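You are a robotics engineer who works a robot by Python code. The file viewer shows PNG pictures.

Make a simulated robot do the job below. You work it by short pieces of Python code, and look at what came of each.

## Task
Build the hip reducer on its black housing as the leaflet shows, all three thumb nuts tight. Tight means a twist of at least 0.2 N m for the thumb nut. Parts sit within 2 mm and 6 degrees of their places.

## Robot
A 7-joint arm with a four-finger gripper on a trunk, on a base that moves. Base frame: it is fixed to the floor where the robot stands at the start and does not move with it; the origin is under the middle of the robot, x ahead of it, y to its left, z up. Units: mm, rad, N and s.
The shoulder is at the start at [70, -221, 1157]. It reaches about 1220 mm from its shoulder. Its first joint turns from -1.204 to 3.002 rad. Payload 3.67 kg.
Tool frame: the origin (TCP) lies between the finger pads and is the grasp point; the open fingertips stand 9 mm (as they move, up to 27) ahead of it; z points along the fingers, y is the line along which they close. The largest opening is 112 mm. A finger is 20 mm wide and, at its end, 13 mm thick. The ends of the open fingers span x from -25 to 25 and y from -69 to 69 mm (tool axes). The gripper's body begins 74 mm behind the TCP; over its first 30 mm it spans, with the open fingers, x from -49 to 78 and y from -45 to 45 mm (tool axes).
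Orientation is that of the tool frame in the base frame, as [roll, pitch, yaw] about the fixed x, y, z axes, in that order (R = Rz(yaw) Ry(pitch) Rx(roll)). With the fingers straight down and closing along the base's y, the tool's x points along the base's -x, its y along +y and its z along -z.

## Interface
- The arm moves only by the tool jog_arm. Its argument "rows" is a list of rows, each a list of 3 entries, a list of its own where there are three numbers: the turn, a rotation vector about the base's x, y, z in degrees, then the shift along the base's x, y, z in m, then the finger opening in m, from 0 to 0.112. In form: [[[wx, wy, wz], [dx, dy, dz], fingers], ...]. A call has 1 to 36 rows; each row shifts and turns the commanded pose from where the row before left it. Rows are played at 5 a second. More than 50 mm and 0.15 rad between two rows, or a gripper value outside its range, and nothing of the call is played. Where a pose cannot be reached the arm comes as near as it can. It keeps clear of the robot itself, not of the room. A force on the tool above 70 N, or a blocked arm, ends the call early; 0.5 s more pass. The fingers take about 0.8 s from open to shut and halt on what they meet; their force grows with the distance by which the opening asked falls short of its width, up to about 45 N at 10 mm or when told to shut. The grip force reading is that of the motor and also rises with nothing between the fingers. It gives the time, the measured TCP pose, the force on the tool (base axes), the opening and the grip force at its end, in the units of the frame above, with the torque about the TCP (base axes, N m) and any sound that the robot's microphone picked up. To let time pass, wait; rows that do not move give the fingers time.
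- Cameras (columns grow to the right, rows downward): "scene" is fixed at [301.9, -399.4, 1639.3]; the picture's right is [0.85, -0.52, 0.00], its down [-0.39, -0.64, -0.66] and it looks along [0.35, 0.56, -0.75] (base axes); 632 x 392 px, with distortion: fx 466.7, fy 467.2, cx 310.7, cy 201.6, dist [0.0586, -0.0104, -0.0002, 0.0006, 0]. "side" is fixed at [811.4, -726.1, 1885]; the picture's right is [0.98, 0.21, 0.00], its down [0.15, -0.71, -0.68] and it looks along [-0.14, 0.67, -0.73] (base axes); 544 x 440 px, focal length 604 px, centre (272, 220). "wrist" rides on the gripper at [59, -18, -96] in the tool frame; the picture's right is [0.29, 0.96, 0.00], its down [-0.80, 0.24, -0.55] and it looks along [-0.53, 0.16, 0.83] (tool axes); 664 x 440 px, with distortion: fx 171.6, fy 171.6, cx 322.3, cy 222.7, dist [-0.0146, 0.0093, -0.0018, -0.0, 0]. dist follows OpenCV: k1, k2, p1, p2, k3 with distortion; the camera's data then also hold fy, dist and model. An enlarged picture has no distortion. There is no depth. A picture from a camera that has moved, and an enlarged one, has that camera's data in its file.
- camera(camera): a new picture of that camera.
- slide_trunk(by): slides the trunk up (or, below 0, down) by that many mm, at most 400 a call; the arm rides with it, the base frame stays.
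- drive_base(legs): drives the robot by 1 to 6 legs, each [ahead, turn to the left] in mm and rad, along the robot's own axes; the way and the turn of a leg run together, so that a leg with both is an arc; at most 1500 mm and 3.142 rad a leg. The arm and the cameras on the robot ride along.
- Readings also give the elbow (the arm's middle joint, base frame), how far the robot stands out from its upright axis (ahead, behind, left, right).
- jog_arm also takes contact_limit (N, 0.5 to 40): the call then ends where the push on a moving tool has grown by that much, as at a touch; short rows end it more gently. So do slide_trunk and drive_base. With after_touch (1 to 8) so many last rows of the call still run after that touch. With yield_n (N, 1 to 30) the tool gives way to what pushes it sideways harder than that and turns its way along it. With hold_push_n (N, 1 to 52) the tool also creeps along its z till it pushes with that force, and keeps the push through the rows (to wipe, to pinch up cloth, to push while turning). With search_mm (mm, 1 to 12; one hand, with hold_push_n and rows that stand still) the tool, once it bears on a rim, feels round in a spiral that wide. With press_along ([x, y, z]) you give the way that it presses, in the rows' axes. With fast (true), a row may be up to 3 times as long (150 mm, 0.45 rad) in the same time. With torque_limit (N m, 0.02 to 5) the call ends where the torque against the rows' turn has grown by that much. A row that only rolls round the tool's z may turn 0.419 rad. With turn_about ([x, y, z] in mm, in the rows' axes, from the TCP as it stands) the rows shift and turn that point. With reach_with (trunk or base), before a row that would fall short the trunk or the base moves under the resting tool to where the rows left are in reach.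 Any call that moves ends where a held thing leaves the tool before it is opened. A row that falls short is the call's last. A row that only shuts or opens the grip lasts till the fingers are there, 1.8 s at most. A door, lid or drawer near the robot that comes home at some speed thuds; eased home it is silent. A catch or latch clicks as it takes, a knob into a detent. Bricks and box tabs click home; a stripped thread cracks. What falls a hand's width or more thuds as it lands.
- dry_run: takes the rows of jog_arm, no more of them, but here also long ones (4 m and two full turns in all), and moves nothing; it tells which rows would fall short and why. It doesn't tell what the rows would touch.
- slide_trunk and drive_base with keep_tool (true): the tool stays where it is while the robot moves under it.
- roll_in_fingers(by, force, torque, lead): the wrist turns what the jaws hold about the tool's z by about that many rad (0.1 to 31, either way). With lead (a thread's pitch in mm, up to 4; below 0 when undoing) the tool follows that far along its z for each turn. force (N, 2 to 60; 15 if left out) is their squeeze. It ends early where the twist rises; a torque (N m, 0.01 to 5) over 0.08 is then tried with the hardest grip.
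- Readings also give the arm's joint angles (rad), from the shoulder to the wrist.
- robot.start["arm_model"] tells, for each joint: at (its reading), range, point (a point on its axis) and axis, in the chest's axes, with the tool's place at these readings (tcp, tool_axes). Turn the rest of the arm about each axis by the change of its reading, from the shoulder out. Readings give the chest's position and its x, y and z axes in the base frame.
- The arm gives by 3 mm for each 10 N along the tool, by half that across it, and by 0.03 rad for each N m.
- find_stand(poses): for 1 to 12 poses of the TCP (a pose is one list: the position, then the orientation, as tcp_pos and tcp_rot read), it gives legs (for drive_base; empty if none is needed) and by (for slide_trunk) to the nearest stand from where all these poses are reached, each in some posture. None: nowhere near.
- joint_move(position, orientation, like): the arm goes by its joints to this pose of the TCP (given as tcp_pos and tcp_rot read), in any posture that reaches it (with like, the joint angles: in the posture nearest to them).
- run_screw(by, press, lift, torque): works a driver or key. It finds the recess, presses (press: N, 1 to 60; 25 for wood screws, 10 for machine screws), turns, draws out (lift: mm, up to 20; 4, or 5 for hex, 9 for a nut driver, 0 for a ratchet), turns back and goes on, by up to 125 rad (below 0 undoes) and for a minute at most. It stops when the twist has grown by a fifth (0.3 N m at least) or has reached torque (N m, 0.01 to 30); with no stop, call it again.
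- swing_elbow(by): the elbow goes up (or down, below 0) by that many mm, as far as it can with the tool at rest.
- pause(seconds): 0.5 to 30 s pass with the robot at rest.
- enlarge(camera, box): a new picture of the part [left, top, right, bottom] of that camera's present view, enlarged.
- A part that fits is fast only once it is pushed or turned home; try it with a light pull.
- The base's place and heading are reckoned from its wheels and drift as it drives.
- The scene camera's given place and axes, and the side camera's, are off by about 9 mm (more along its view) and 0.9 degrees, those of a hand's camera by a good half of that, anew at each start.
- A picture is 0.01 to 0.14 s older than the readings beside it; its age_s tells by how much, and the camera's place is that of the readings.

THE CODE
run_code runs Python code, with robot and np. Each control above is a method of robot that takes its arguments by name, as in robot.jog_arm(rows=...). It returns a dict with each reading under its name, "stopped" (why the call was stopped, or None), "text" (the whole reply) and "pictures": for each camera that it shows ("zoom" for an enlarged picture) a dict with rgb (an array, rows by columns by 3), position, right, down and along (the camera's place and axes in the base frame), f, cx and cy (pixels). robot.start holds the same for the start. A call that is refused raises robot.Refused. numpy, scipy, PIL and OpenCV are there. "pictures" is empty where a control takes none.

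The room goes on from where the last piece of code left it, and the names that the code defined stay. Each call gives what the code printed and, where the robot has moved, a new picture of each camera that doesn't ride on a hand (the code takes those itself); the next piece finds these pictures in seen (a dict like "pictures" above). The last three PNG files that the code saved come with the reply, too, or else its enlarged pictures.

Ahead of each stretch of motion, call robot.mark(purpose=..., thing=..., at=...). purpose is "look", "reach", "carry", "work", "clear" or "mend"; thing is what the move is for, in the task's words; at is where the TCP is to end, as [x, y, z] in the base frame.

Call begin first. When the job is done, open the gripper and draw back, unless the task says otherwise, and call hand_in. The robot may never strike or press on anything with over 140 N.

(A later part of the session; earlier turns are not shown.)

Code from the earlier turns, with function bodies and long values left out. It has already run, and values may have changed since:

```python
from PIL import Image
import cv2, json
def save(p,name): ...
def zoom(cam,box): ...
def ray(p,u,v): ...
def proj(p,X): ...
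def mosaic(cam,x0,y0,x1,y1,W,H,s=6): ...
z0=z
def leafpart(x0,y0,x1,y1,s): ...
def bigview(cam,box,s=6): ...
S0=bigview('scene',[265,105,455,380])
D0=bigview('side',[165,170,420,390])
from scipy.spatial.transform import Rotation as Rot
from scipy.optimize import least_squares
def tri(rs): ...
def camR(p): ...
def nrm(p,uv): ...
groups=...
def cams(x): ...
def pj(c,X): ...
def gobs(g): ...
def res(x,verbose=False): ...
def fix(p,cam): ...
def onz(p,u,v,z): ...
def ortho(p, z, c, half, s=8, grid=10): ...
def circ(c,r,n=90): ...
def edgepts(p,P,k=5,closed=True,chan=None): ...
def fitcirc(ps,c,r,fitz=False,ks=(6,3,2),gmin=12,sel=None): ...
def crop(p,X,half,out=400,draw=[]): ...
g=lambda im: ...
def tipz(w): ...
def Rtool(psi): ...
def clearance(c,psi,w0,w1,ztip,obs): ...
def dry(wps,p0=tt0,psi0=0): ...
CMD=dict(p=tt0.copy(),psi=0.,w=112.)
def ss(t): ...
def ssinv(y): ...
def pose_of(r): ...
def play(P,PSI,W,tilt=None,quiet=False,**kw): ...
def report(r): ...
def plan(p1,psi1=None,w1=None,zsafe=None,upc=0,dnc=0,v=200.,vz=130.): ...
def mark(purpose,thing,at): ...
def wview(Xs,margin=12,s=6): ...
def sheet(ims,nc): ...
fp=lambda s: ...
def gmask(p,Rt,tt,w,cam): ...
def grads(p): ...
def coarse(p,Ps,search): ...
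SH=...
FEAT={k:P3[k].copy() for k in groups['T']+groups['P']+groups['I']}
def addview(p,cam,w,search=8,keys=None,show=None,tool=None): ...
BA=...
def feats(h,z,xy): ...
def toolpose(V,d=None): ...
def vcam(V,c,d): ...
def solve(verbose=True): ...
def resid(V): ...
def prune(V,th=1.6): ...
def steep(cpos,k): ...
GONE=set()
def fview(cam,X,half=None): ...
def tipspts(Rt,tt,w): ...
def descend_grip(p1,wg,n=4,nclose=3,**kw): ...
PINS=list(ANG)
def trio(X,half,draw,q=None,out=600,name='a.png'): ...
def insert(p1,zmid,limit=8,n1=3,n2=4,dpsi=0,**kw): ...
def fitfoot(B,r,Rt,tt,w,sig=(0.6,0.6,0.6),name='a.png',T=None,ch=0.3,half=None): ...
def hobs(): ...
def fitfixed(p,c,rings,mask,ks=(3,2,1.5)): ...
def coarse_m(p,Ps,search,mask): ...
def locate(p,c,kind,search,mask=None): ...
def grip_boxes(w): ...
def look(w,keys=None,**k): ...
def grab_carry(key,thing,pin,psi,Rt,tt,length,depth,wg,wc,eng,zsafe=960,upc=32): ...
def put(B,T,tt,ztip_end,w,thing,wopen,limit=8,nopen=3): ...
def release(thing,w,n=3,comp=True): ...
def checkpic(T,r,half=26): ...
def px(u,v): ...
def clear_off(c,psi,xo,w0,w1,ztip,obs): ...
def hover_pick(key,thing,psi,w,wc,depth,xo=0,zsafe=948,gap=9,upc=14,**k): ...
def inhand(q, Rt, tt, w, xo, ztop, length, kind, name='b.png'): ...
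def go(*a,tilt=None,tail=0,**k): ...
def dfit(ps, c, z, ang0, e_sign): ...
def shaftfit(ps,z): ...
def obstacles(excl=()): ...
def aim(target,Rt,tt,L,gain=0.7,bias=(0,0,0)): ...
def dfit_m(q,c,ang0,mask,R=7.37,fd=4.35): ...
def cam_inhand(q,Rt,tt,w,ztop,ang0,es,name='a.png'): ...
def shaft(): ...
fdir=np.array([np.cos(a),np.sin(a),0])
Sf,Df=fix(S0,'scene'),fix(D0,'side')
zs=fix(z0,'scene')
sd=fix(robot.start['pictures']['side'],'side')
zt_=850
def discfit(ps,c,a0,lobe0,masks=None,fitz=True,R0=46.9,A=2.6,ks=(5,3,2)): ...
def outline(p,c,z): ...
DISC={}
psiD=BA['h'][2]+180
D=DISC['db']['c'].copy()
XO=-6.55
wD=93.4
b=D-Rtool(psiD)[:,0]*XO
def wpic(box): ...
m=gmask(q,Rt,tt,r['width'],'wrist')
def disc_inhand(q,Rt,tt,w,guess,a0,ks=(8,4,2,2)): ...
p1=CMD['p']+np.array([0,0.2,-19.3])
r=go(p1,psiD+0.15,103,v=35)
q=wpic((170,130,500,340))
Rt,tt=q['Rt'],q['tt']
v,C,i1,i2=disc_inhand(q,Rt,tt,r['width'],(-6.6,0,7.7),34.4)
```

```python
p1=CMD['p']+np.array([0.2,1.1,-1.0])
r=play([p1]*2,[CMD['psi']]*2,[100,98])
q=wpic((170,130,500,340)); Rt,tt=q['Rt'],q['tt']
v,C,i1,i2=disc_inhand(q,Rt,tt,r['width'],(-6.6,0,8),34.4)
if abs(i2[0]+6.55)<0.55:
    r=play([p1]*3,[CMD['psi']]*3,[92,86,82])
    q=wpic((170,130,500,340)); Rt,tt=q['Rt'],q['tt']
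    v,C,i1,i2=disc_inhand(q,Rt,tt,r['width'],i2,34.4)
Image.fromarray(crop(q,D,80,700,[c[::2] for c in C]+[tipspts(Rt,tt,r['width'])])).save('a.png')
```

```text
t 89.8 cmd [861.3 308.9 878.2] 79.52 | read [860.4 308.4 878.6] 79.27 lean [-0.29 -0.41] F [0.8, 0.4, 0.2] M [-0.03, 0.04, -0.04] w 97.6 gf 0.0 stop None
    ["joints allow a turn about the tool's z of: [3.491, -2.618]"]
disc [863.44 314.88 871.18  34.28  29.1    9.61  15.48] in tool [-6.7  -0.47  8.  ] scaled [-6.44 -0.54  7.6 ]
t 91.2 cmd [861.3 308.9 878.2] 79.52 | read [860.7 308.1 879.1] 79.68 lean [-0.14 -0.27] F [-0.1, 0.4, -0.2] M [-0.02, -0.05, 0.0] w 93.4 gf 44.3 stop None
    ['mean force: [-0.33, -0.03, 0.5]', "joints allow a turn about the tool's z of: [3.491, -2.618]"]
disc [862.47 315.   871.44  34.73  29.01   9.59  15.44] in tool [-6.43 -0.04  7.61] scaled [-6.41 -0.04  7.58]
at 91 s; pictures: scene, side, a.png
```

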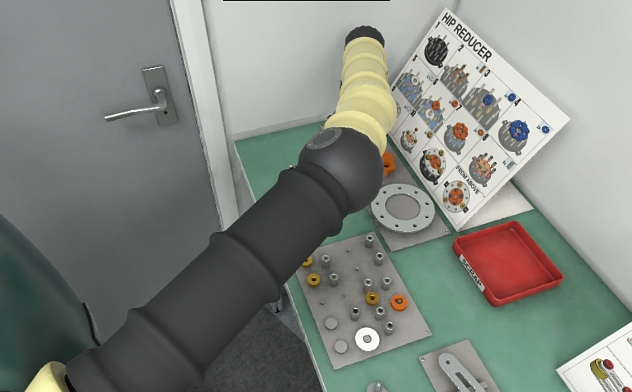

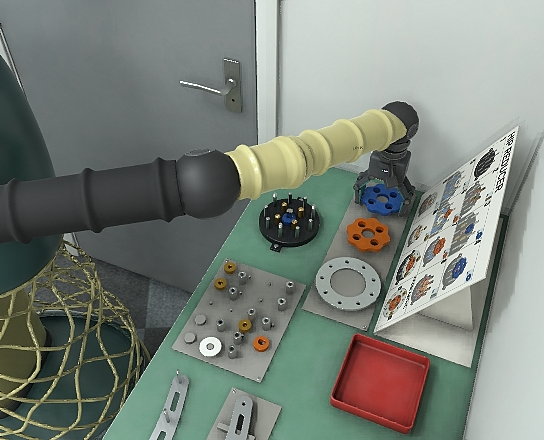

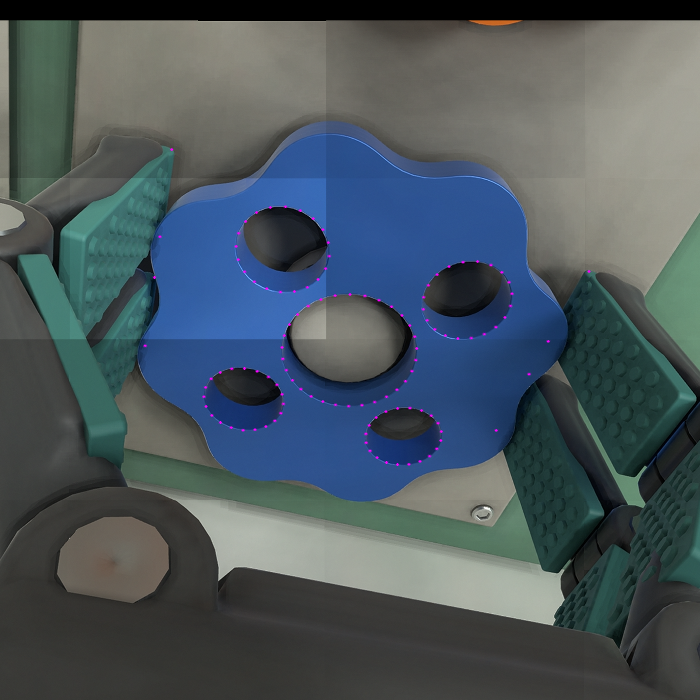

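```python
HD=i2.copy(); aD=v[3]-np.degrees(np.arctan2(-Rt[1,0],-Rt[0,0])); print('hole angle minus tool yaw',aD)
zH=FEAT['I0'][2]-24; cc=shaft()+3*fdir; cc[2]=zH+10
ps=[fview(c,cc) for c in('scene','side')]
for p in ps: print(fitcirc([p],cc,14.8,ks=(3,2,2))[0][:3]-np.r_[shaft()[:2],0])
for k in groups['I']: print(k,fitcirc([ps[1]],FEAT[k]-(0,0,.3),5.95,ks=(3,2,2))[0][:2]-FEAT[k][:2])
print(3*fdir)
psi=BA['h'][2]+135-aD
dest=cc-Rtool(psi)@HD
mark('carry','blue disc',dest)
hov=dest.copy(); hov[2]=FEAT['P1'][2]+3+HD[2]+10
r=go(hov,psi,zsafe=940,upc=15,dnc=16,tail=4,vz=90,v=150)
if not r['stopped']:
    Rt,tt,q=look(r['width'],['T1','P1','P8'],box=(170,90,500,340),show='b.png')
    v,C,i1,i2=disc_inhand(q,Rt,tt,r['width'],HD,34.4); print('disc-cam',v[:2]-cc[:2])
    print('pins in tool',Rt.T@(FEAT['P2']-tt),Rt.T@(FEAT['P7']-tt))
    dr=[c[::2] for c in C]+[circ(FEAT[k],4,10) for k in groups['P']+groups['T']]+[circ(FEAT[k],6,12) for k in groups['I']]
    Image.fromarray(np.hstack([crop(q,v[:3],80,800,dr),crop(fview('side',v[:3]),v[:3],75,800,dr)])).save('a.png')
```

```text
hole angle minus tool yaw -45.01952282169861
numpy/_core/fromnumeric.py:3860: RuntimeWarning: Mean of empty slice.
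  return _methods._mean(a, axis=axis, dtype=dtype,
numpy/_core/_methods.py:144: RuntimeWarning: invalid value encountered in scalar divide
  ret = ret.dtype.type(ret / rcount)
[-0.55 -2.95 14.8 ]
[-0.69 -2.74 15.06]
I0 [-0.28  0.07]
I1 [-0.15  0.31]
I2 [-0.47  0.11]
I3 [-0.29 -0.2 ]
[-0.55 -2.95  0.  ]
t 95.1 cmd [657.17 196.02 916.65] 79.39 | read [656.7 196.2 917.8] 79.16 lean [-0.23 -0.13] F [-0.3, 0.4, -1.0] M [-0.05, -0.01, 0.0] w 93.4 gf 44.1 stop None
    ["joints allow a turn about the tool's z of: [3.491, -2.967]"]
n 3 rms 0.38 tool [657.46 196.   917.35] -cmd [ 0.29 -0.02  0.7 ] rot err [ 0.02  0.27 -0.37] | vis-read [ 0.01  0.02 -0.15] [ 0.26 -0.64  0.  ]
disc [658.71 202.31 909.77  34.06  29.     9.57  15.48] in tool [-6.44 -0.07  7.58] scaled [-6.44 -0.07  7.57]
disc-cam [ 0.32 -0.  ]
pins in tool [ -0.21 -53.97  20.99] [ 0.47 54.33 21.5 ]
at 95 s; pictures: scene, side, b.png, a.png
```

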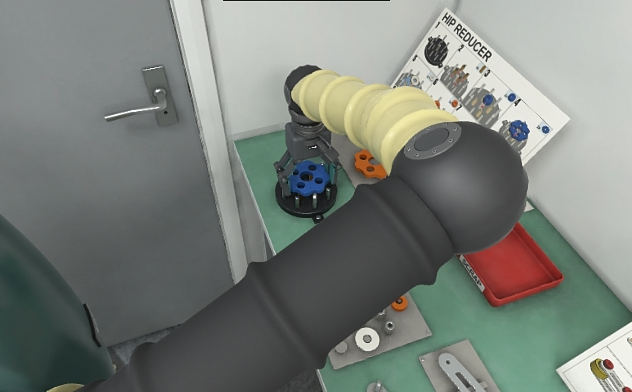

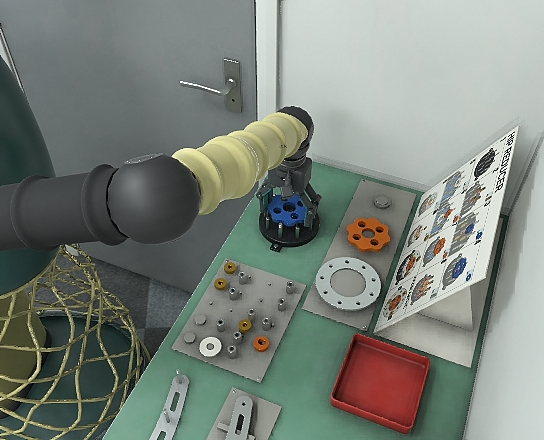

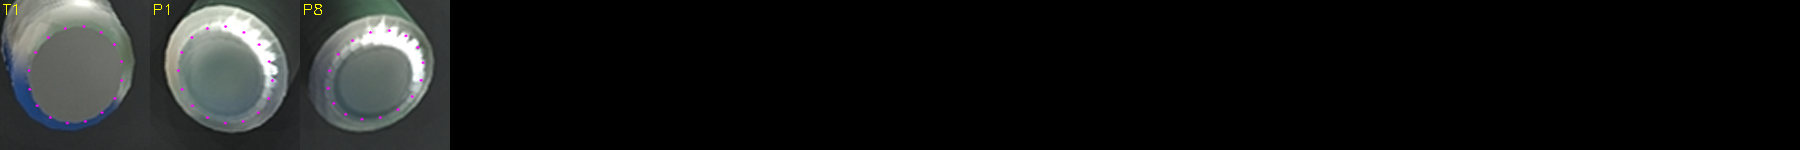

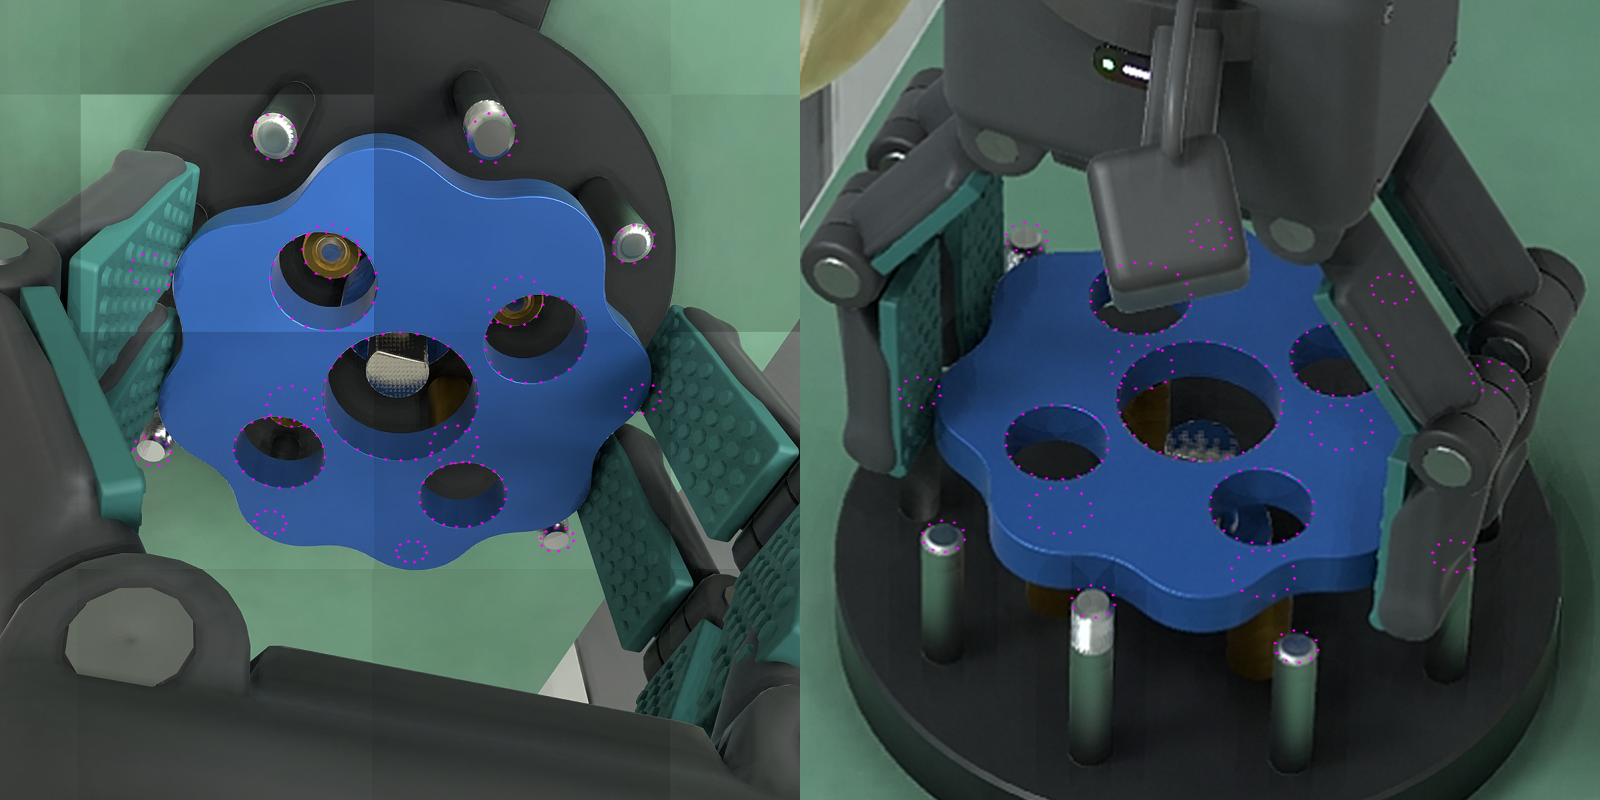

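```python
zb=tt[2]-(HD[2]+10); p1=CMD['p']+np.array([-0.35,0.1,zH+2.0-zb])
r=insert(p1,CMD['p'][2]-2.5,7,n1=2,n2=9,dpsi=0.3)
Rt,tt,q=look(r['width'],['T1','P1','P8'],box=(170,90,500,340))
v,C,i1,i2=disc_inhand(q,Rt,tt,r['width'],HD,34.4); cc=shaft()+3*fdir; print('disc-cam',v[:2]-cc[:2],'bottom above housing',v[2]-10-(FEAT['I0'][2]-24))
print('pins in tool',Rt.T@(FEAT['P2']-tt),Rt.T@(FEAT['P7']-tt))
Image.fromarray(np.hstack([crop(q,v[:3],80,800,[]),crop(fview('side',v[:3]),v[:3],75,800,[])])).save('a.png')
```

```text
t 97.7 cmd [656.82 196.12 882.93] 79.69 | read [657.  195.8 883.5] 79.79 lean [-0.22 -0.08] F [0.1, -0.4, -1.0] M [0.06, 0.03, -0.01] w 93.4 gf 44.0 stop None
    ["joints allow a turn about the tool's z of: [3.316, -2.967]"]
n 2 rms 0.09 tool [656.92 195.51 883.54] -cmd [ 0.1  -0.61  0.61] rot err [-0.02  0.31 -0.14] | vis-read [-0.    0.02 -0.01] [ 0.62  0.46 -0.48]
disc [658.16 201.88 875.96  34.62  29.     9.6   15.43] in tool [-6.5  -0.1   7.57] scaled [-6.52 -0.1   7.59]
disc-cam [-0.17 -0.42] bottom above housing 1.8318636550102383
pins in tool [ -0.22 -54.21 -12.9 ] [ -0.54  54.08 -12.32]
at 98 s; pictures: scene, side, a.png
```

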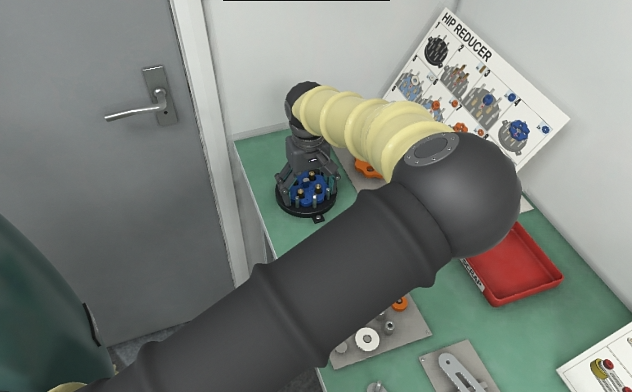

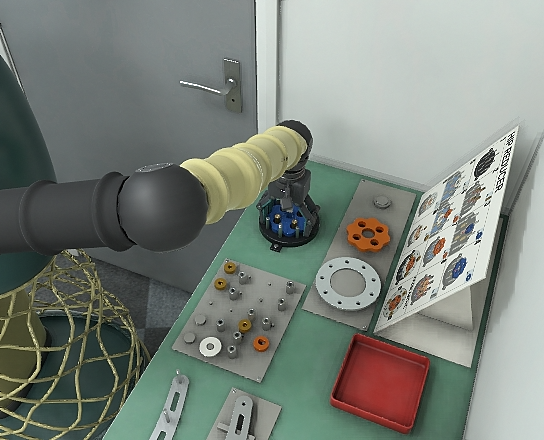

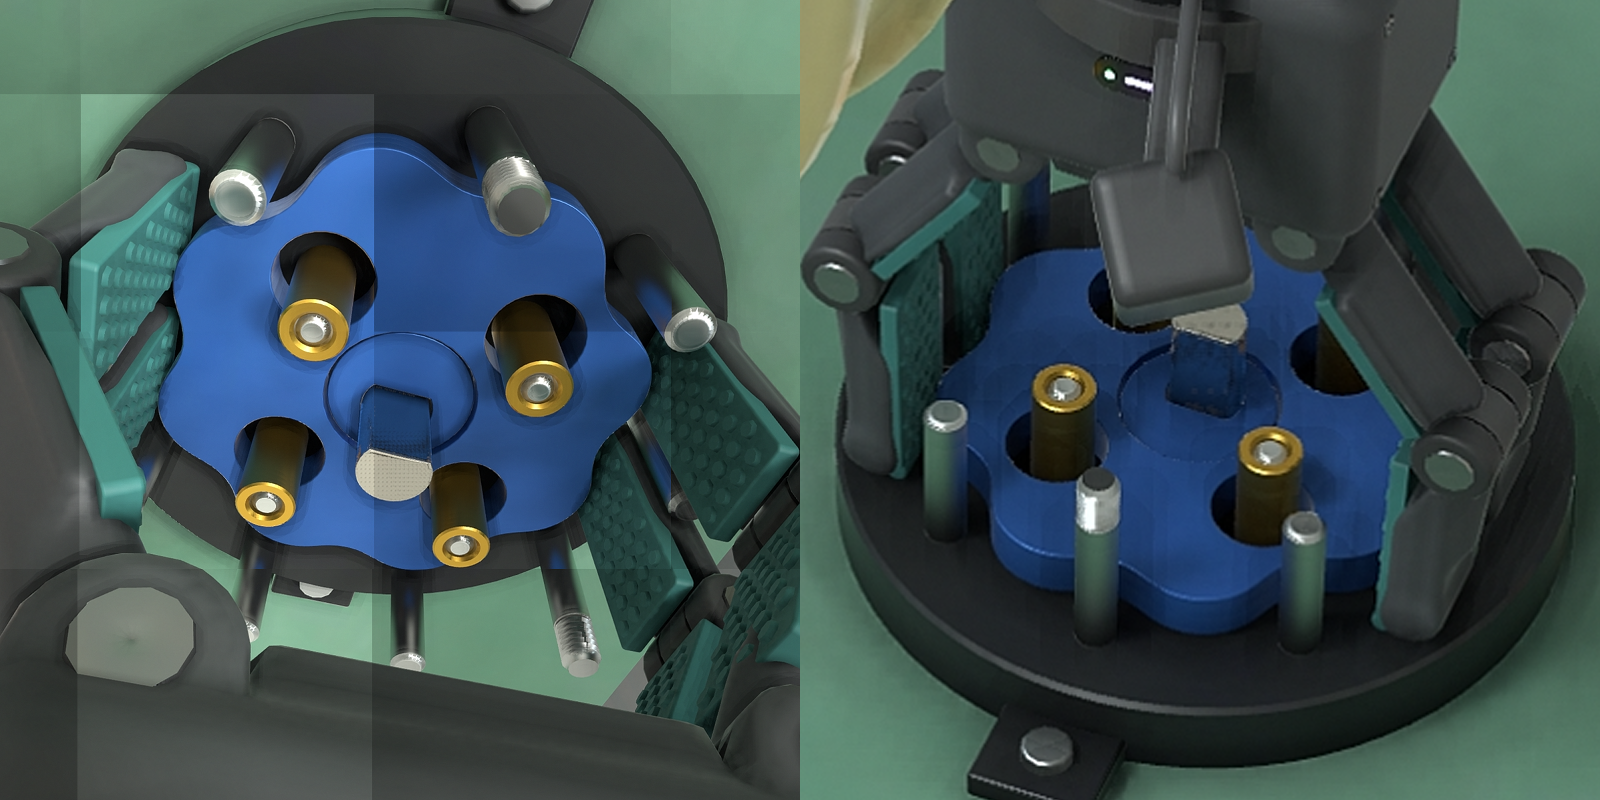

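```python
mark('clear','blue disc',CMD['p']+(0,0,-1))
p1=CMD['p']+(0,0.2,-1.0)
r=play([p1]*3,[CMD['psi']]*3,[88,96,100]); GONE.add('db')
Sf,Df=fix(S0,'scene'),fix(D0,'side')
v,e,n=fitcirc([Sf,Df],FEAT['w']-(0,0,.3),7.36,fitz=True,ks=(3,2,2)); print('washer hole',v,FEAT['w'])
def farsel(p,P,v): d=p['position'][:2]-v[:2]; return (P[:,:2]-v[:2])@d<0
print('washer rim',fitcirc([Sf,Df],(*v[:2],v[3]+.3),21,fitz=True,ks=(4,2,2),sel=farsel))
psis=np.arange(-90,91,5); print('  ',psis)
print('w',np.array([clearance(FEAT['w'],s,40,48,858.5,obstacles(['w']))[0] for s in psis]).round().astype(int))
print('co',np.array([clearance(FEAT['co'],s,27,35,855,obstacles(['w','co']))[0] for s in psis]).round().astype(int))
def dry(wps):
    p0=CMD['p'];s0=CMD['psi'];rows=[]
    for p,s in wps:
        rows.append([[0,0,float(s-s0)],list(map(float,(np.array(p)-p0)/1000)),0.03]); p0=np.array(p,float); s0=s
    return robot.dry_run(rows=rows)['text']
print(dry([((657,196,940),79),((574,-153,930),-10),((574,-153,885),-10),((658,205,930),-40),((667,-123,930),-70),((667,-123,882),-70),((667,-123,940),-70),((662,40,940),22),((658,205,930),114)]))
X=shaft()-(0,0,20); Image.fromarray(crop(fview('side',X),X,75,700,[])).save('a.png')
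```

```text
t 98.5 cmd [656.82 196.32 881.93] 79.69 | read [656.9 196.5 881.9] 79.68 lean [-0.05 -0.11] F [0.9, -1.2, -0.4] M [0.02, 0.03, -0.05] w 100.1 gf 0.8 stop None
    ['mean force: [0.24, -0.33, 0.36]', "joints allow a turn about the tool's z of: [3.316, -2.967]"]
washer hole [ 574.3  -153.3     7.41  864.2 ] [ 574.3  -153.3   864.51]
washer rim (array([ 574.29, -153.32,   20.95,  864.59]), np.float64(0.03687423941483352), 90)
   [-90 -85 -80 -75 -70 -65 -60 -55 -50 -45 -40 -35 -30 -25 -20 -15 -10  -5   0   5  10  15  20  25  30  35  40  45  50  55  60  65  70  75  80  85  90]
w [-3 -4 -6 -8 -8 -7 -7 -4 -1 -3 -3 -1  1  1  2  4  5  5  4  3  2  1 -1 -3 -4 -7 -9 -7 -8 -6 -5 -3 -2 -1 -1 -2 -3]
co [-1 -1  0  2  0  1  3  1 -1 -4 -5 -3 -2  0  1  2  3  4  3  0 -1 -2 -1 -1 -2 -4 -5 -3  0  0  2  4  5  4  2  0 -1]
every row is in reach
at 99 s; pictures: scene, side, a.png
```

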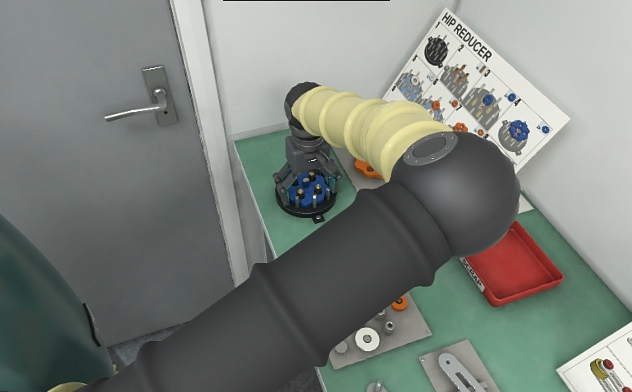

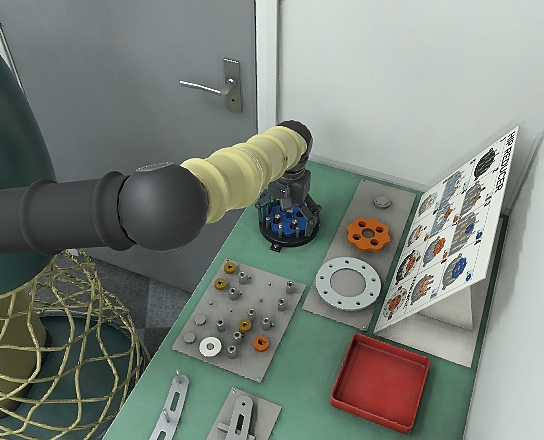

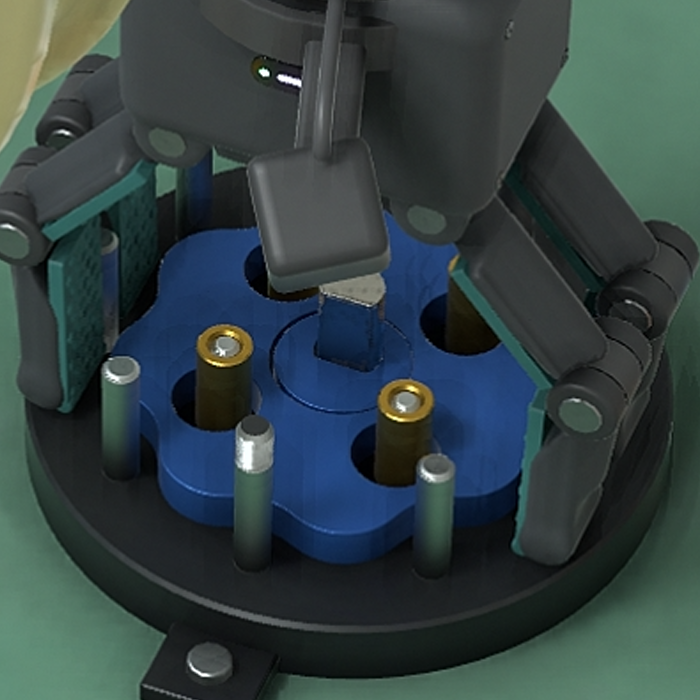

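```python
Wc=np.array([574.3,-153.3,864.55]); wW=40.8
mark('reach','washer',Wc+(0,0,tipz(wW)-6))
r=go(Wc+(0,0,19+tipz(wW)),-7,49,zsafe=948,upc=48,dnc=14,tail=4,vz=90)
Rt,tt,q=look(r['width'],groups['r']+groups['n']+['co'])
m=gmask(q,Rt,tt,r['width'],'wrist')
def washer_fit(q,c,m):
    v=np.array(c[:2],float)
    for k in(8,4,2):
        P=circ((*v,c[2]),20.95,120); e,n,g,ok=edgepts(q,P,k); u=np.clip(np.round(proj(q,P)).astype(int),0,np.array(m.shape[::-1])-1); d=q['position'][:2]-v; d/=np.linalg.norm(d)
        ok&=(m[u[:,1],u[:,0]]==0)&(g>8)&((P[:,:2]-v)@d<4)
        v=least_squares(lambda x:((proj(q,circ((*x,c[2]),20.95,120))-e)*n).sum(1)[ok],v,loss='cauchy',f_scale=0.6).x
    return np.array([*v,c[2]])
Wc=washer_fit(q,Wc,m); print(Wc,Rt.T@(Wc-tt))
Image.fromarray(crop(q,Wc,55,600,[tipspts(Rt,tt,r['width']),circ(Wc,20.95,30),circ(Wc,7.4,16)])).save('a.png')
```

```text
t 103.4 cmd [ 574.3  -153.3   910.18] -7.0 | read [ 574.3 -153.9  911.9] -6.97 lean [-0.12  0.4 ] F [0.3, 0.1, -0.3] M [0.02, -0.03, 0.01] w 49.2 gf 0.0 stop None
    ["joints allow a turn about the tool's z of: [3.142, -4.363]"]
n 5 rms 0.29 tool [ 574.57 -154.17  911.09] -cmd [ 0.27 -0.87  0.91] rot err [0.36 0.16 0.15] | vis-read [-0.03  0.03  0.08] [-1.25  0.31 -0.85]
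[ 574.76 -153.36  864.55] [-0.25  0.56 46.55]
at 103 s; pictures: scene, side, a.png
```

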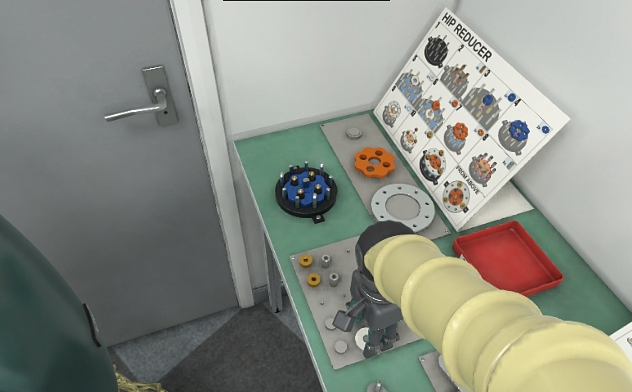

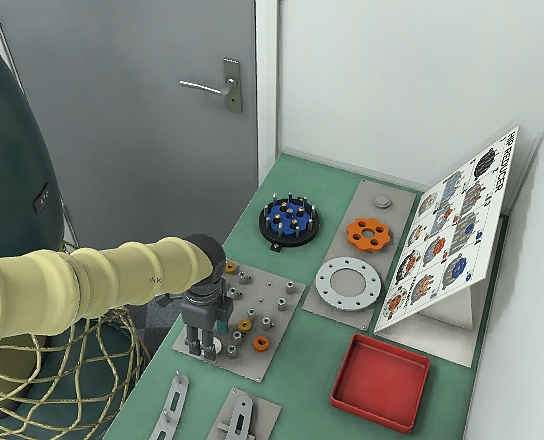

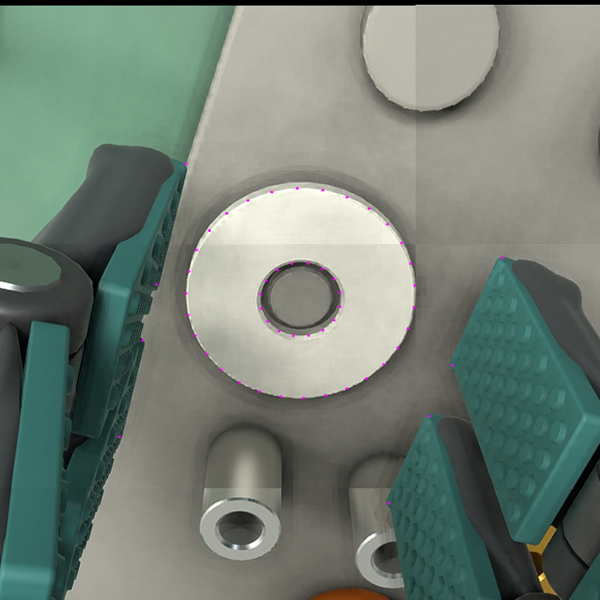

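```python
r=descend_grip(aim(Wc-(0,0,6.3),Rt,tt,tipz(wW),gain=0.6),30,n=5,nclose=4); GONE.add('w')
Rt,tt,q=look(r['width'],groups['r']+groups['n']+['co']); m=gmask(q,Rt,tt,r['width'],'wrist')
Wc=washer_fit(q,Wc,m); HW=Rt.T@(Wc-tt); print('washer in tool',HW,'depth',tipz(r['width'])-HW[2])
dest=shaft()-Rtool(-7)@(HW+(0,0,3))
mark('carry','washer',dest-(0,0,2))
r=go(CMD['p']+(0,0,10),v=22)
p=wpic((270,150,420,290)); Rt,tt=p['Rt'],p['tt']; W2=washer_fit(p,tt+Rt@HW,gmask(p,Rt,tt,r['width'],'wrist')); print(Rt.T@(W2-tt))
Image.fromarray(np.hstack([crop(q,Wc,32,500,[circ(Wc,20.95,30)]),crop(p,W2,32,500,[circ(W2,20.95,30)])])).save('a.png')
```

```text
t 106.3 cmd [ 574.67 -153.    884.33] -7.0 | read [ 573.7 -154.5  884.7] -6.97 lean [-0.56  0.1 ] F [-1.0, 2.5, 1.3] M [0.08, -0.04, -0.01] w 40.3 gf 43.3 stop None
    ['mean force: [0.02, 0.67, 0.56]', "joints allow a turn about the tool's z of: [3.142, -4.363]"]
n 3 rms 1.06 tool [ 574.22 -154.52  884.36] -cmd [-0.45 -1.52  0.03] rot err [0.05 0.46 0.08] | vis-read [-0.03  0.06  0.04] [-0.54 -0.18 -0.63]
washer in tool [-0.52 -0.12 19.8 ] depth 6.850121717575206
t 107.5 cmd [ 574.67 -153.    894.33] -7.0 | read [ 574.4 -152.7  894.5] -7.02 lean [-0.56  0.1 ] F [0.1, 0.0, 0.5] M [-0.03, -0.02, -0.01] w 40.3 gf 42.8 stop None
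    ["joints allow a turn about the tool's z of: [3.142, -4.363]"]
[-0.51 -0.16 19.8 ]
at 108 s; pictures: scene, side, a.png
```

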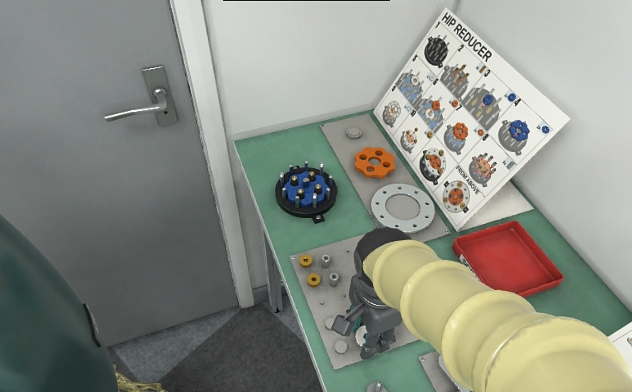

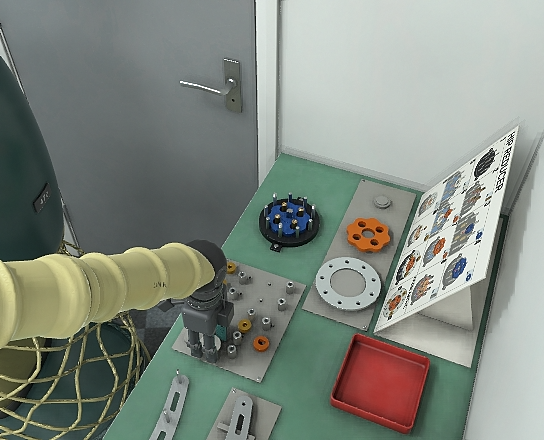

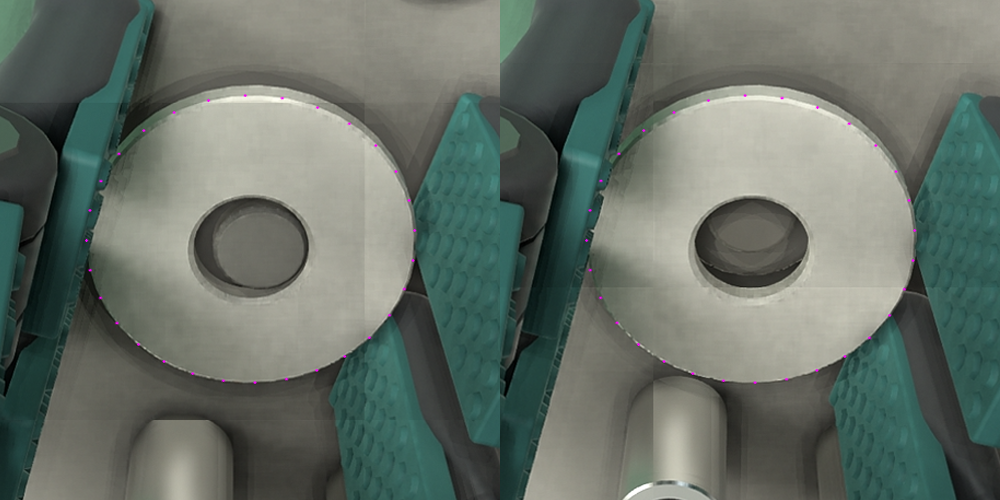

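```python
r=go(dest+(0,0,3.5),-7,zsafe=945,upc=18,dnc=18,tail=4,vz=90,v=180)
if not r['stopped']:
    Rt,tt,q=look(r['width'],PINS); m=gmask(q,Rt,tt,r['width'],'wrist')
    Wc=washer_fit(q,tt+Rt@HW,m); print('in tool',Rt.T@(Wc-tt),'to shaft',Wc-shaft())
    ps=trio(Wc,32,[circ(Wc,20.95,30),circ(Wc-(0,0,.6),7.4,16),circ(shaft(),7,16)],q)
```

```text
t 112.4 cmd [658.36 205.39 920.84] -7.0 | read [658.2 204.7 920.5] -6.97 lean [-0.26  0.24] F [-0.4, 0.3, 0.2] M [0.05, 0.02, -0.01] w 40.3 gf 42.8 stop None
    ["joints allow a turn about the tool's z of: [1.92, -4.538]"]
n 4 rms 0.25 tool [658.27 205.13 920.85] -cmd [-0.1  -0.26  0.01] rot err [0.21 0.31 0.  ] | vis-read [-0.03 -0.    0.02] [-0.36 -1.45  0.73]
in tool [-0.58 -0.12 19.8 ] to shaft [-0.18 -0.28  6.57]
at 112 s; pictures: scene, side, a.png
```

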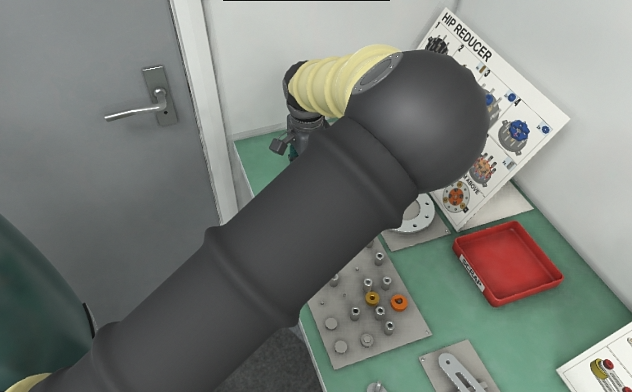

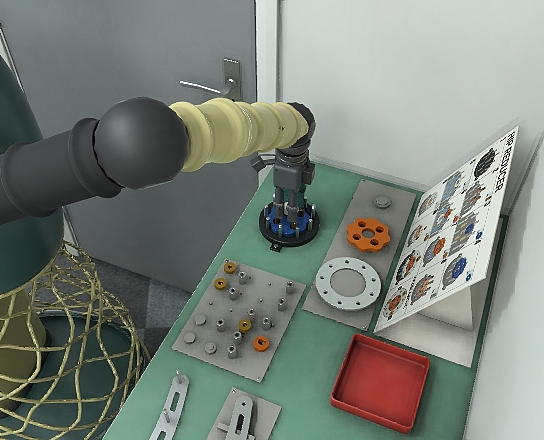

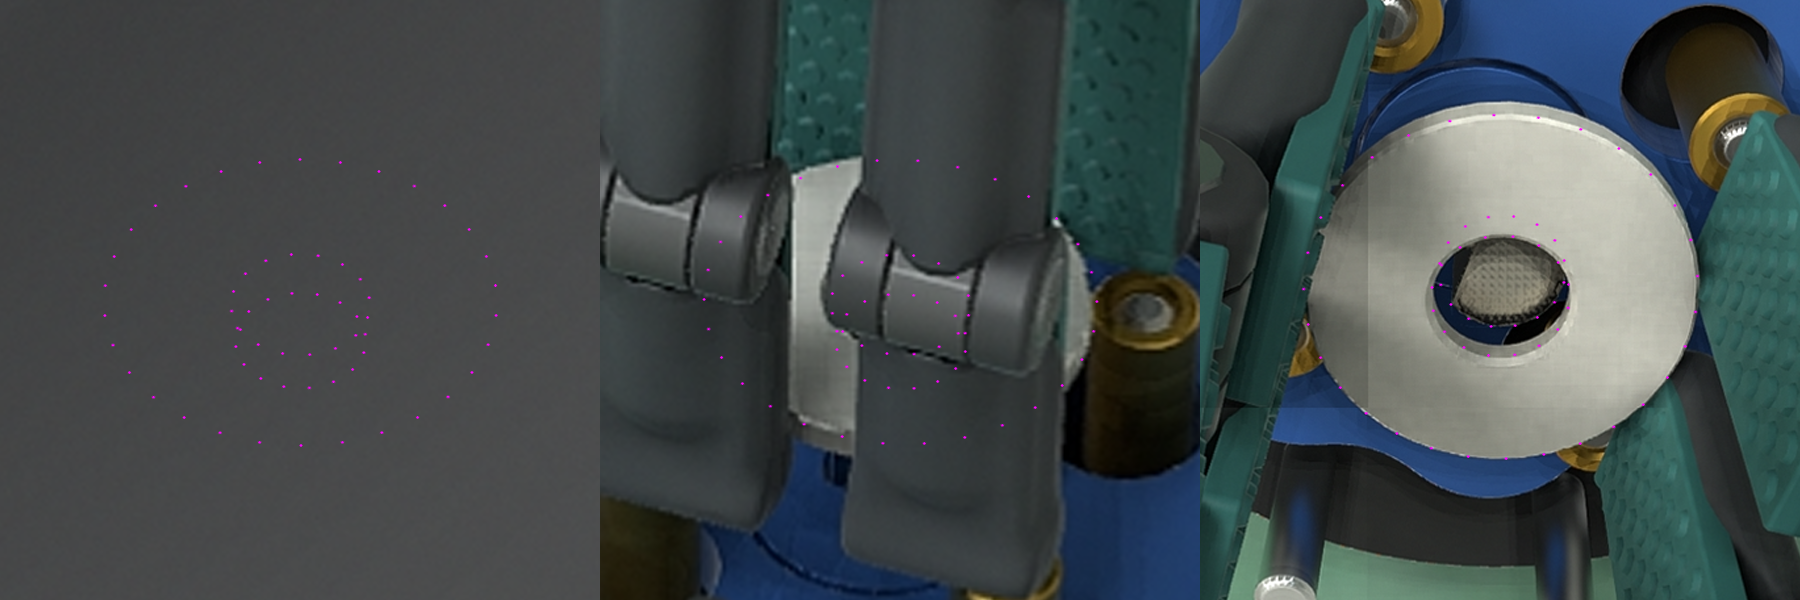

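```python
p1=CMD['p']+np.array([0.5,0.25,-5.9])
r=insert(p1,CMD['p'][2]-2.5,4,n1=2,n2=3)
Rt,tt,q=look(r['width'],PINS); m=gmask(q,Rt,tt,r['width'],'wrist')
Wc=washer_fit(q,tt+Rt@(HW-(0,0,.8)),m); print('in tool',Rt.T@(Wc-tt),'to shaft',Wc-shaft(),'tips',tt[2]-tipz(40.3))
Image.fromarray(crop(q,Wc,14,600,[circ(Wc-(0,0,.6),7.4,16),circ(shaft(),7,16)])).save('a.png')
```

```text
t 113.9 cmd [658.86 205.64 914.94] -7.0 | read [659.1 204.6 916.9] -6.97 lean [-0.26  0.24] F [0.5, -0.2, 0.5] M [-0.04, -0.01, -0.01] w 40.3 gf 42.3 stop stopped in row 5: the force on the tool changed by as much as was asked; the commanded pose now lies on the row's line, as far along as the tool got
    ["joints allow a turn about the tool's z of: [1.92, -4.538]", "stopped in row 5: the force on the tool changed by as much as was asked; the commanded pose now lies on the row's line, as far along as the tool got"]
n 5 rms 0.23 tool [659.05 205.88 916.8 ] -cmd [0.18 0.24 1.86] rot err [0.21 0.32 0.02] | vis-read [-0.04 -0.02  0.02] [-0.22 -0.23  0.61]
in tool [ 0.02 -0.28 19.01] to shaft [-0.03  0.38  3.34] tips 890.1445920471061
at 114 s; pictures: scene, side, a.png
```

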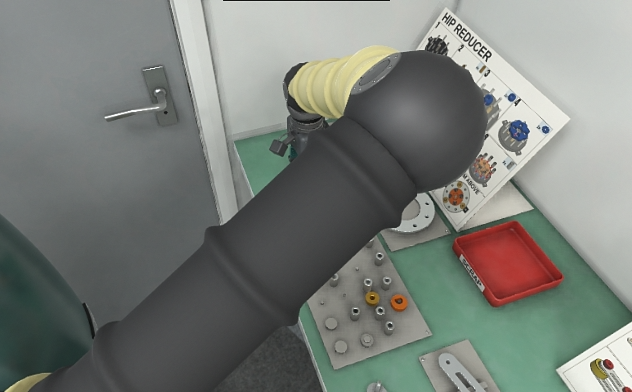

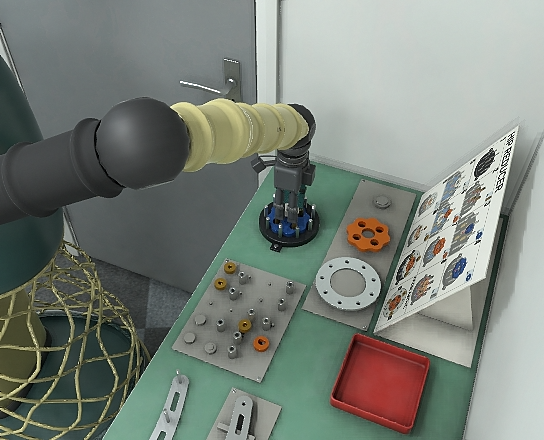

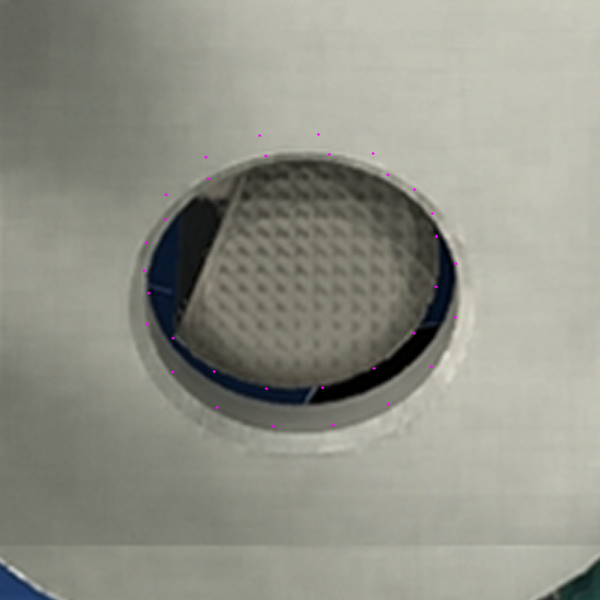

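```python
CMD['p'][2]=tt[2]
p1=CMD['p']+np.array([0.05,-0.4,0])
r=play([p1]*2,[CMD['psi']]*2,[30,34])
p=wpic((300,170,411,243)); Rt,tt=p['Rt'],p['tt']
Image.fromarray(crop(p,tt+Rt@(HW-(0,0,.8)),14,600,[])).save('a.png')
```

```text
t 114.6 cmd [658.91 205.24 916.8 ] -7.0 | read [658.7 203.9 917.6] -6.97 lean [-0.26  0.24] F [0.2, -0.8, 0.5] M [-0.03, 0.0, 0.0] w 40.3 gf 23.2 stop None
    ["joints allow a turn about the tool's z of: [1.92, -4.538]"]
at 115 s; pictures: scene, side, a.png
```

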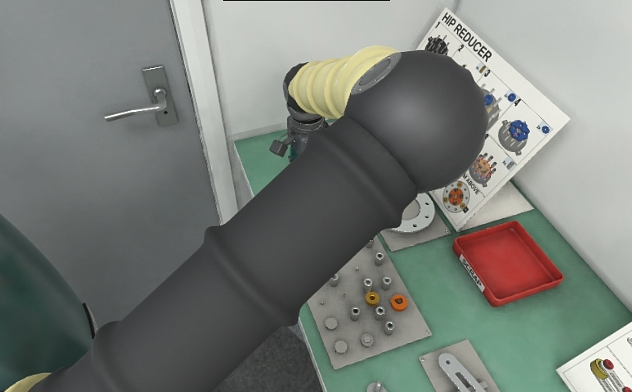

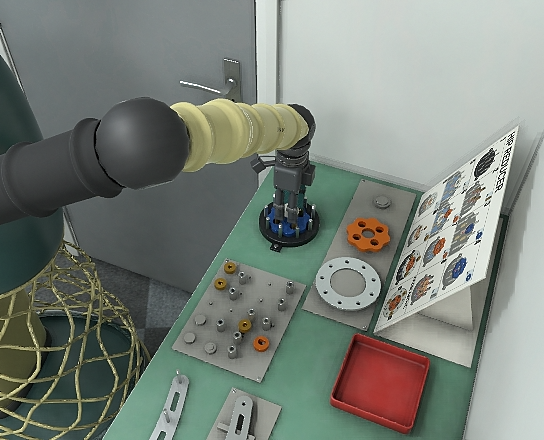

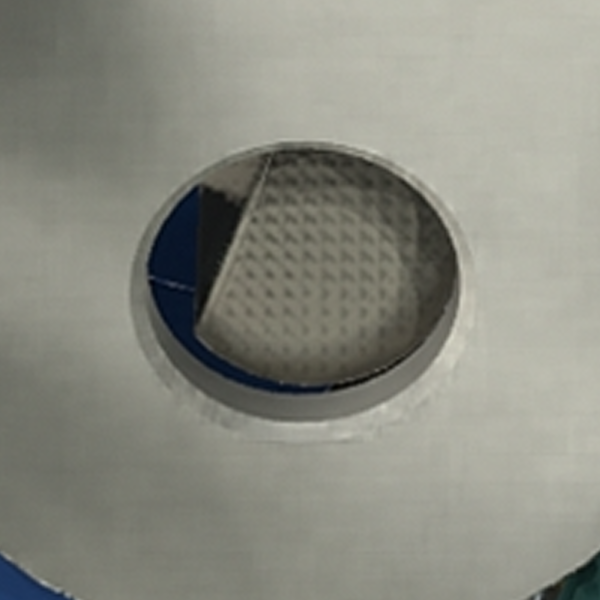

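```python
p1=CMD['p']+np.array([0.0,0.3,0])
r=play([p1]*1,[CMD['psi']],[34])
p=wpic((300,170,411,243)); Rt,tt=p['Rt'],p['tt']
Image.fromarray(crop(p,tt+Rt@(HW-(0,0,.8)),14,600,[])).save('a.png')
```

```text
t 115.3 cmd [658.91 205.54 916.8 ] -7.0 | read [658.5 204.6 918.1] -6.97 lean [-0.26  0.24] F [-0.1, -0.1, -0.4] M [0.01, 0.0, -0.01] w 40.3 gf 23.5 stop None
    ["joints allow a turn about the tool's z of: [1.92, -4.538]"]
at 115 s; pictures: scene, side, a.png
```

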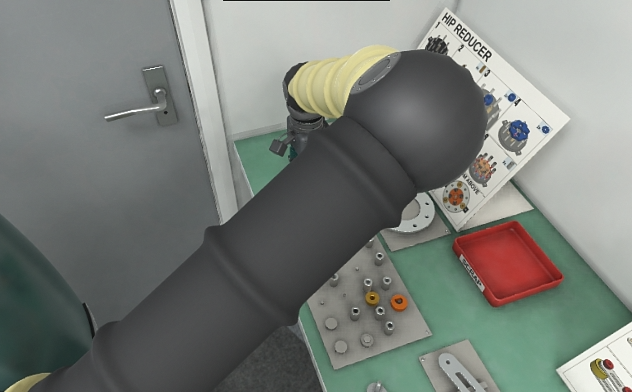

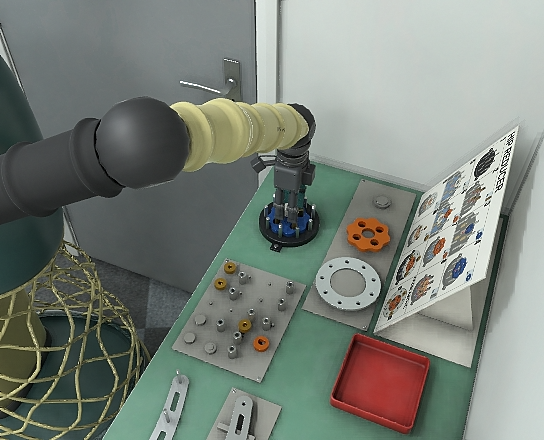

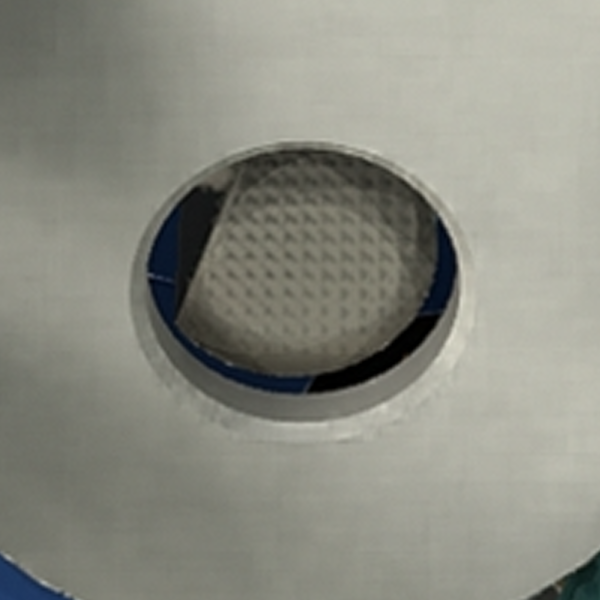

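```python
mark('clear','washer',CMD['p'])
r=play([CMD['p']]*3,[CMD['psi']]*3,[39,43,47])
zH=FEAT['I0'][2]-24; X=shaft(); X[2]=zH+13; checkpic(X,21,36)
```

```text
t 116.6 cmd [658.91 205.54 916.8 ] -7.0 | read [658.7 205.2 916.5] -6.97 lean [-0.43  0.26] F [-0.5, 0.4, -0.6] M [-0.01, 0.01, -0.01] w 46.7 gf 0.0 stop None
    ['mean force: [0.23, 0.47, -0.04]', "joints allow a turn about the tool's z of: [1.92, -4.538]"]
at 117 s; pictures: scene, side, a.png
```

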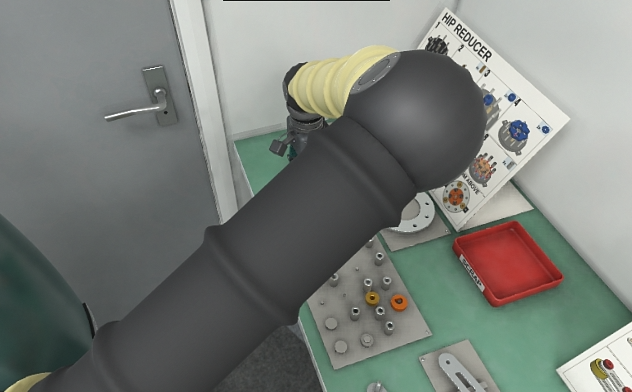

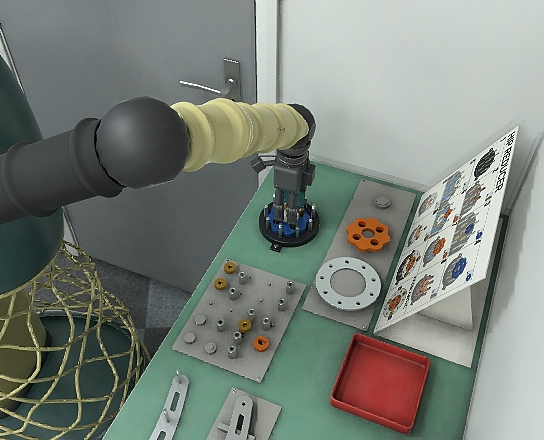

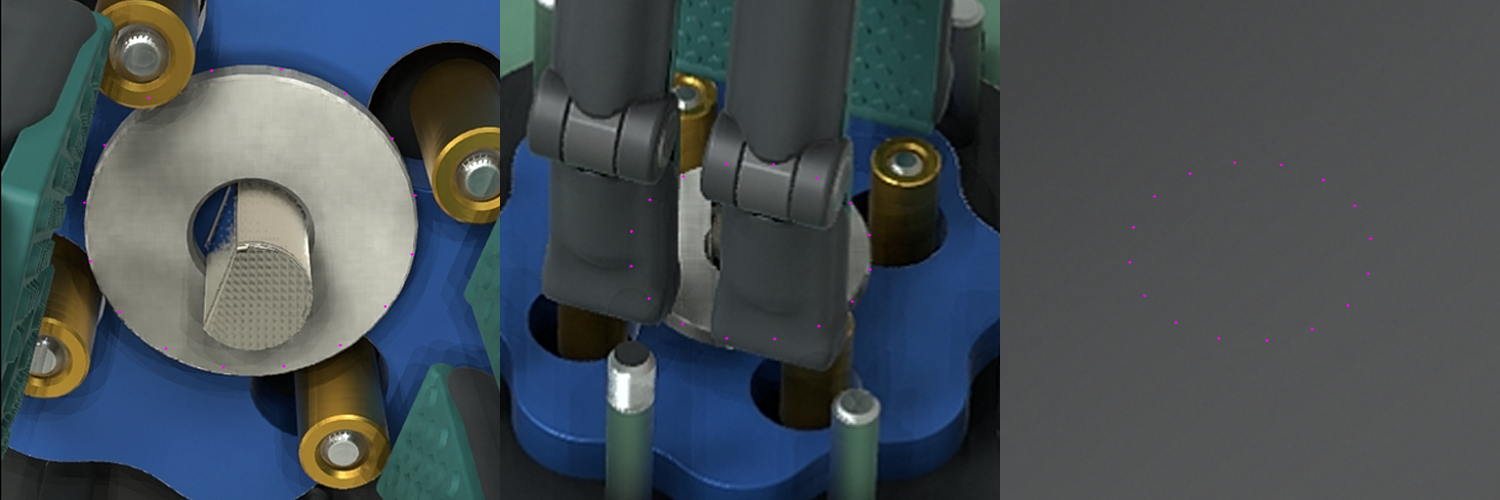

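```python
Rt,tt,q=hover_pick('co','orange cam',-5,35,28,7.3,zsafe=946,gap=20,upc=20,tail=4)
b=FEAT['co'].copy()
o=fitfixed(q,b,SH['c'],gmask(q,Rt,tt,35,'wrist'),ks=(6,3,2)); b=np.array([*o[0],b[2]]); print(b,FEAT['co'],Rt.T@(b-tt))
print([round(clearance(b,s,27,35,855,obstacles(['w','co']))[0],1) for s in(-9,-7,-5,-3,-1)])
X=shaft(); X[2]=zH+13
Image.fromarray(np.hstack([crop(q,b,55,600,[tipspts(Rt,tt,35),circ(b,14.8,24)]),crop(fview('side',X),X,45,600,[circ(X,21,30)])])).save('a.png')
```

```text
t 120.5 cmd [ 667.86 -123.91  909.78] -5.0 | read [ 668.8 -124.6  909.7] -5.25 lean [-0.3  -0.12] F [0.0, -0.7, 0.1] M [0.02, 0.01, 0.03] w 35.5 gf 0.1 stop None
    ["joints allow a turn about the tool's z of: [2.967, -4.189]"]
n 7 rms 0.33 tool [ 667.71 -124.93  909.69] -cmd [-0.16 -1.03 -0.09] rot err [ 0.05  0.34 -0.21] | vis-read [ 0.01 -0.04 -0.  ] [ 0.35 -0.98 -0.32]
tip-b [-0.31 -1.12 19.89]
[ 667.88 -123.79  862.91] [ 667.85 -123.8   862.91] [-0.35  1.15 46.78]
[np.float64(3.3), np.float64(3.5), np.float64(3.8), np.float64(4.2), np.float64(3.4)]
at 121 s; pictures: scene, side, a.png
```

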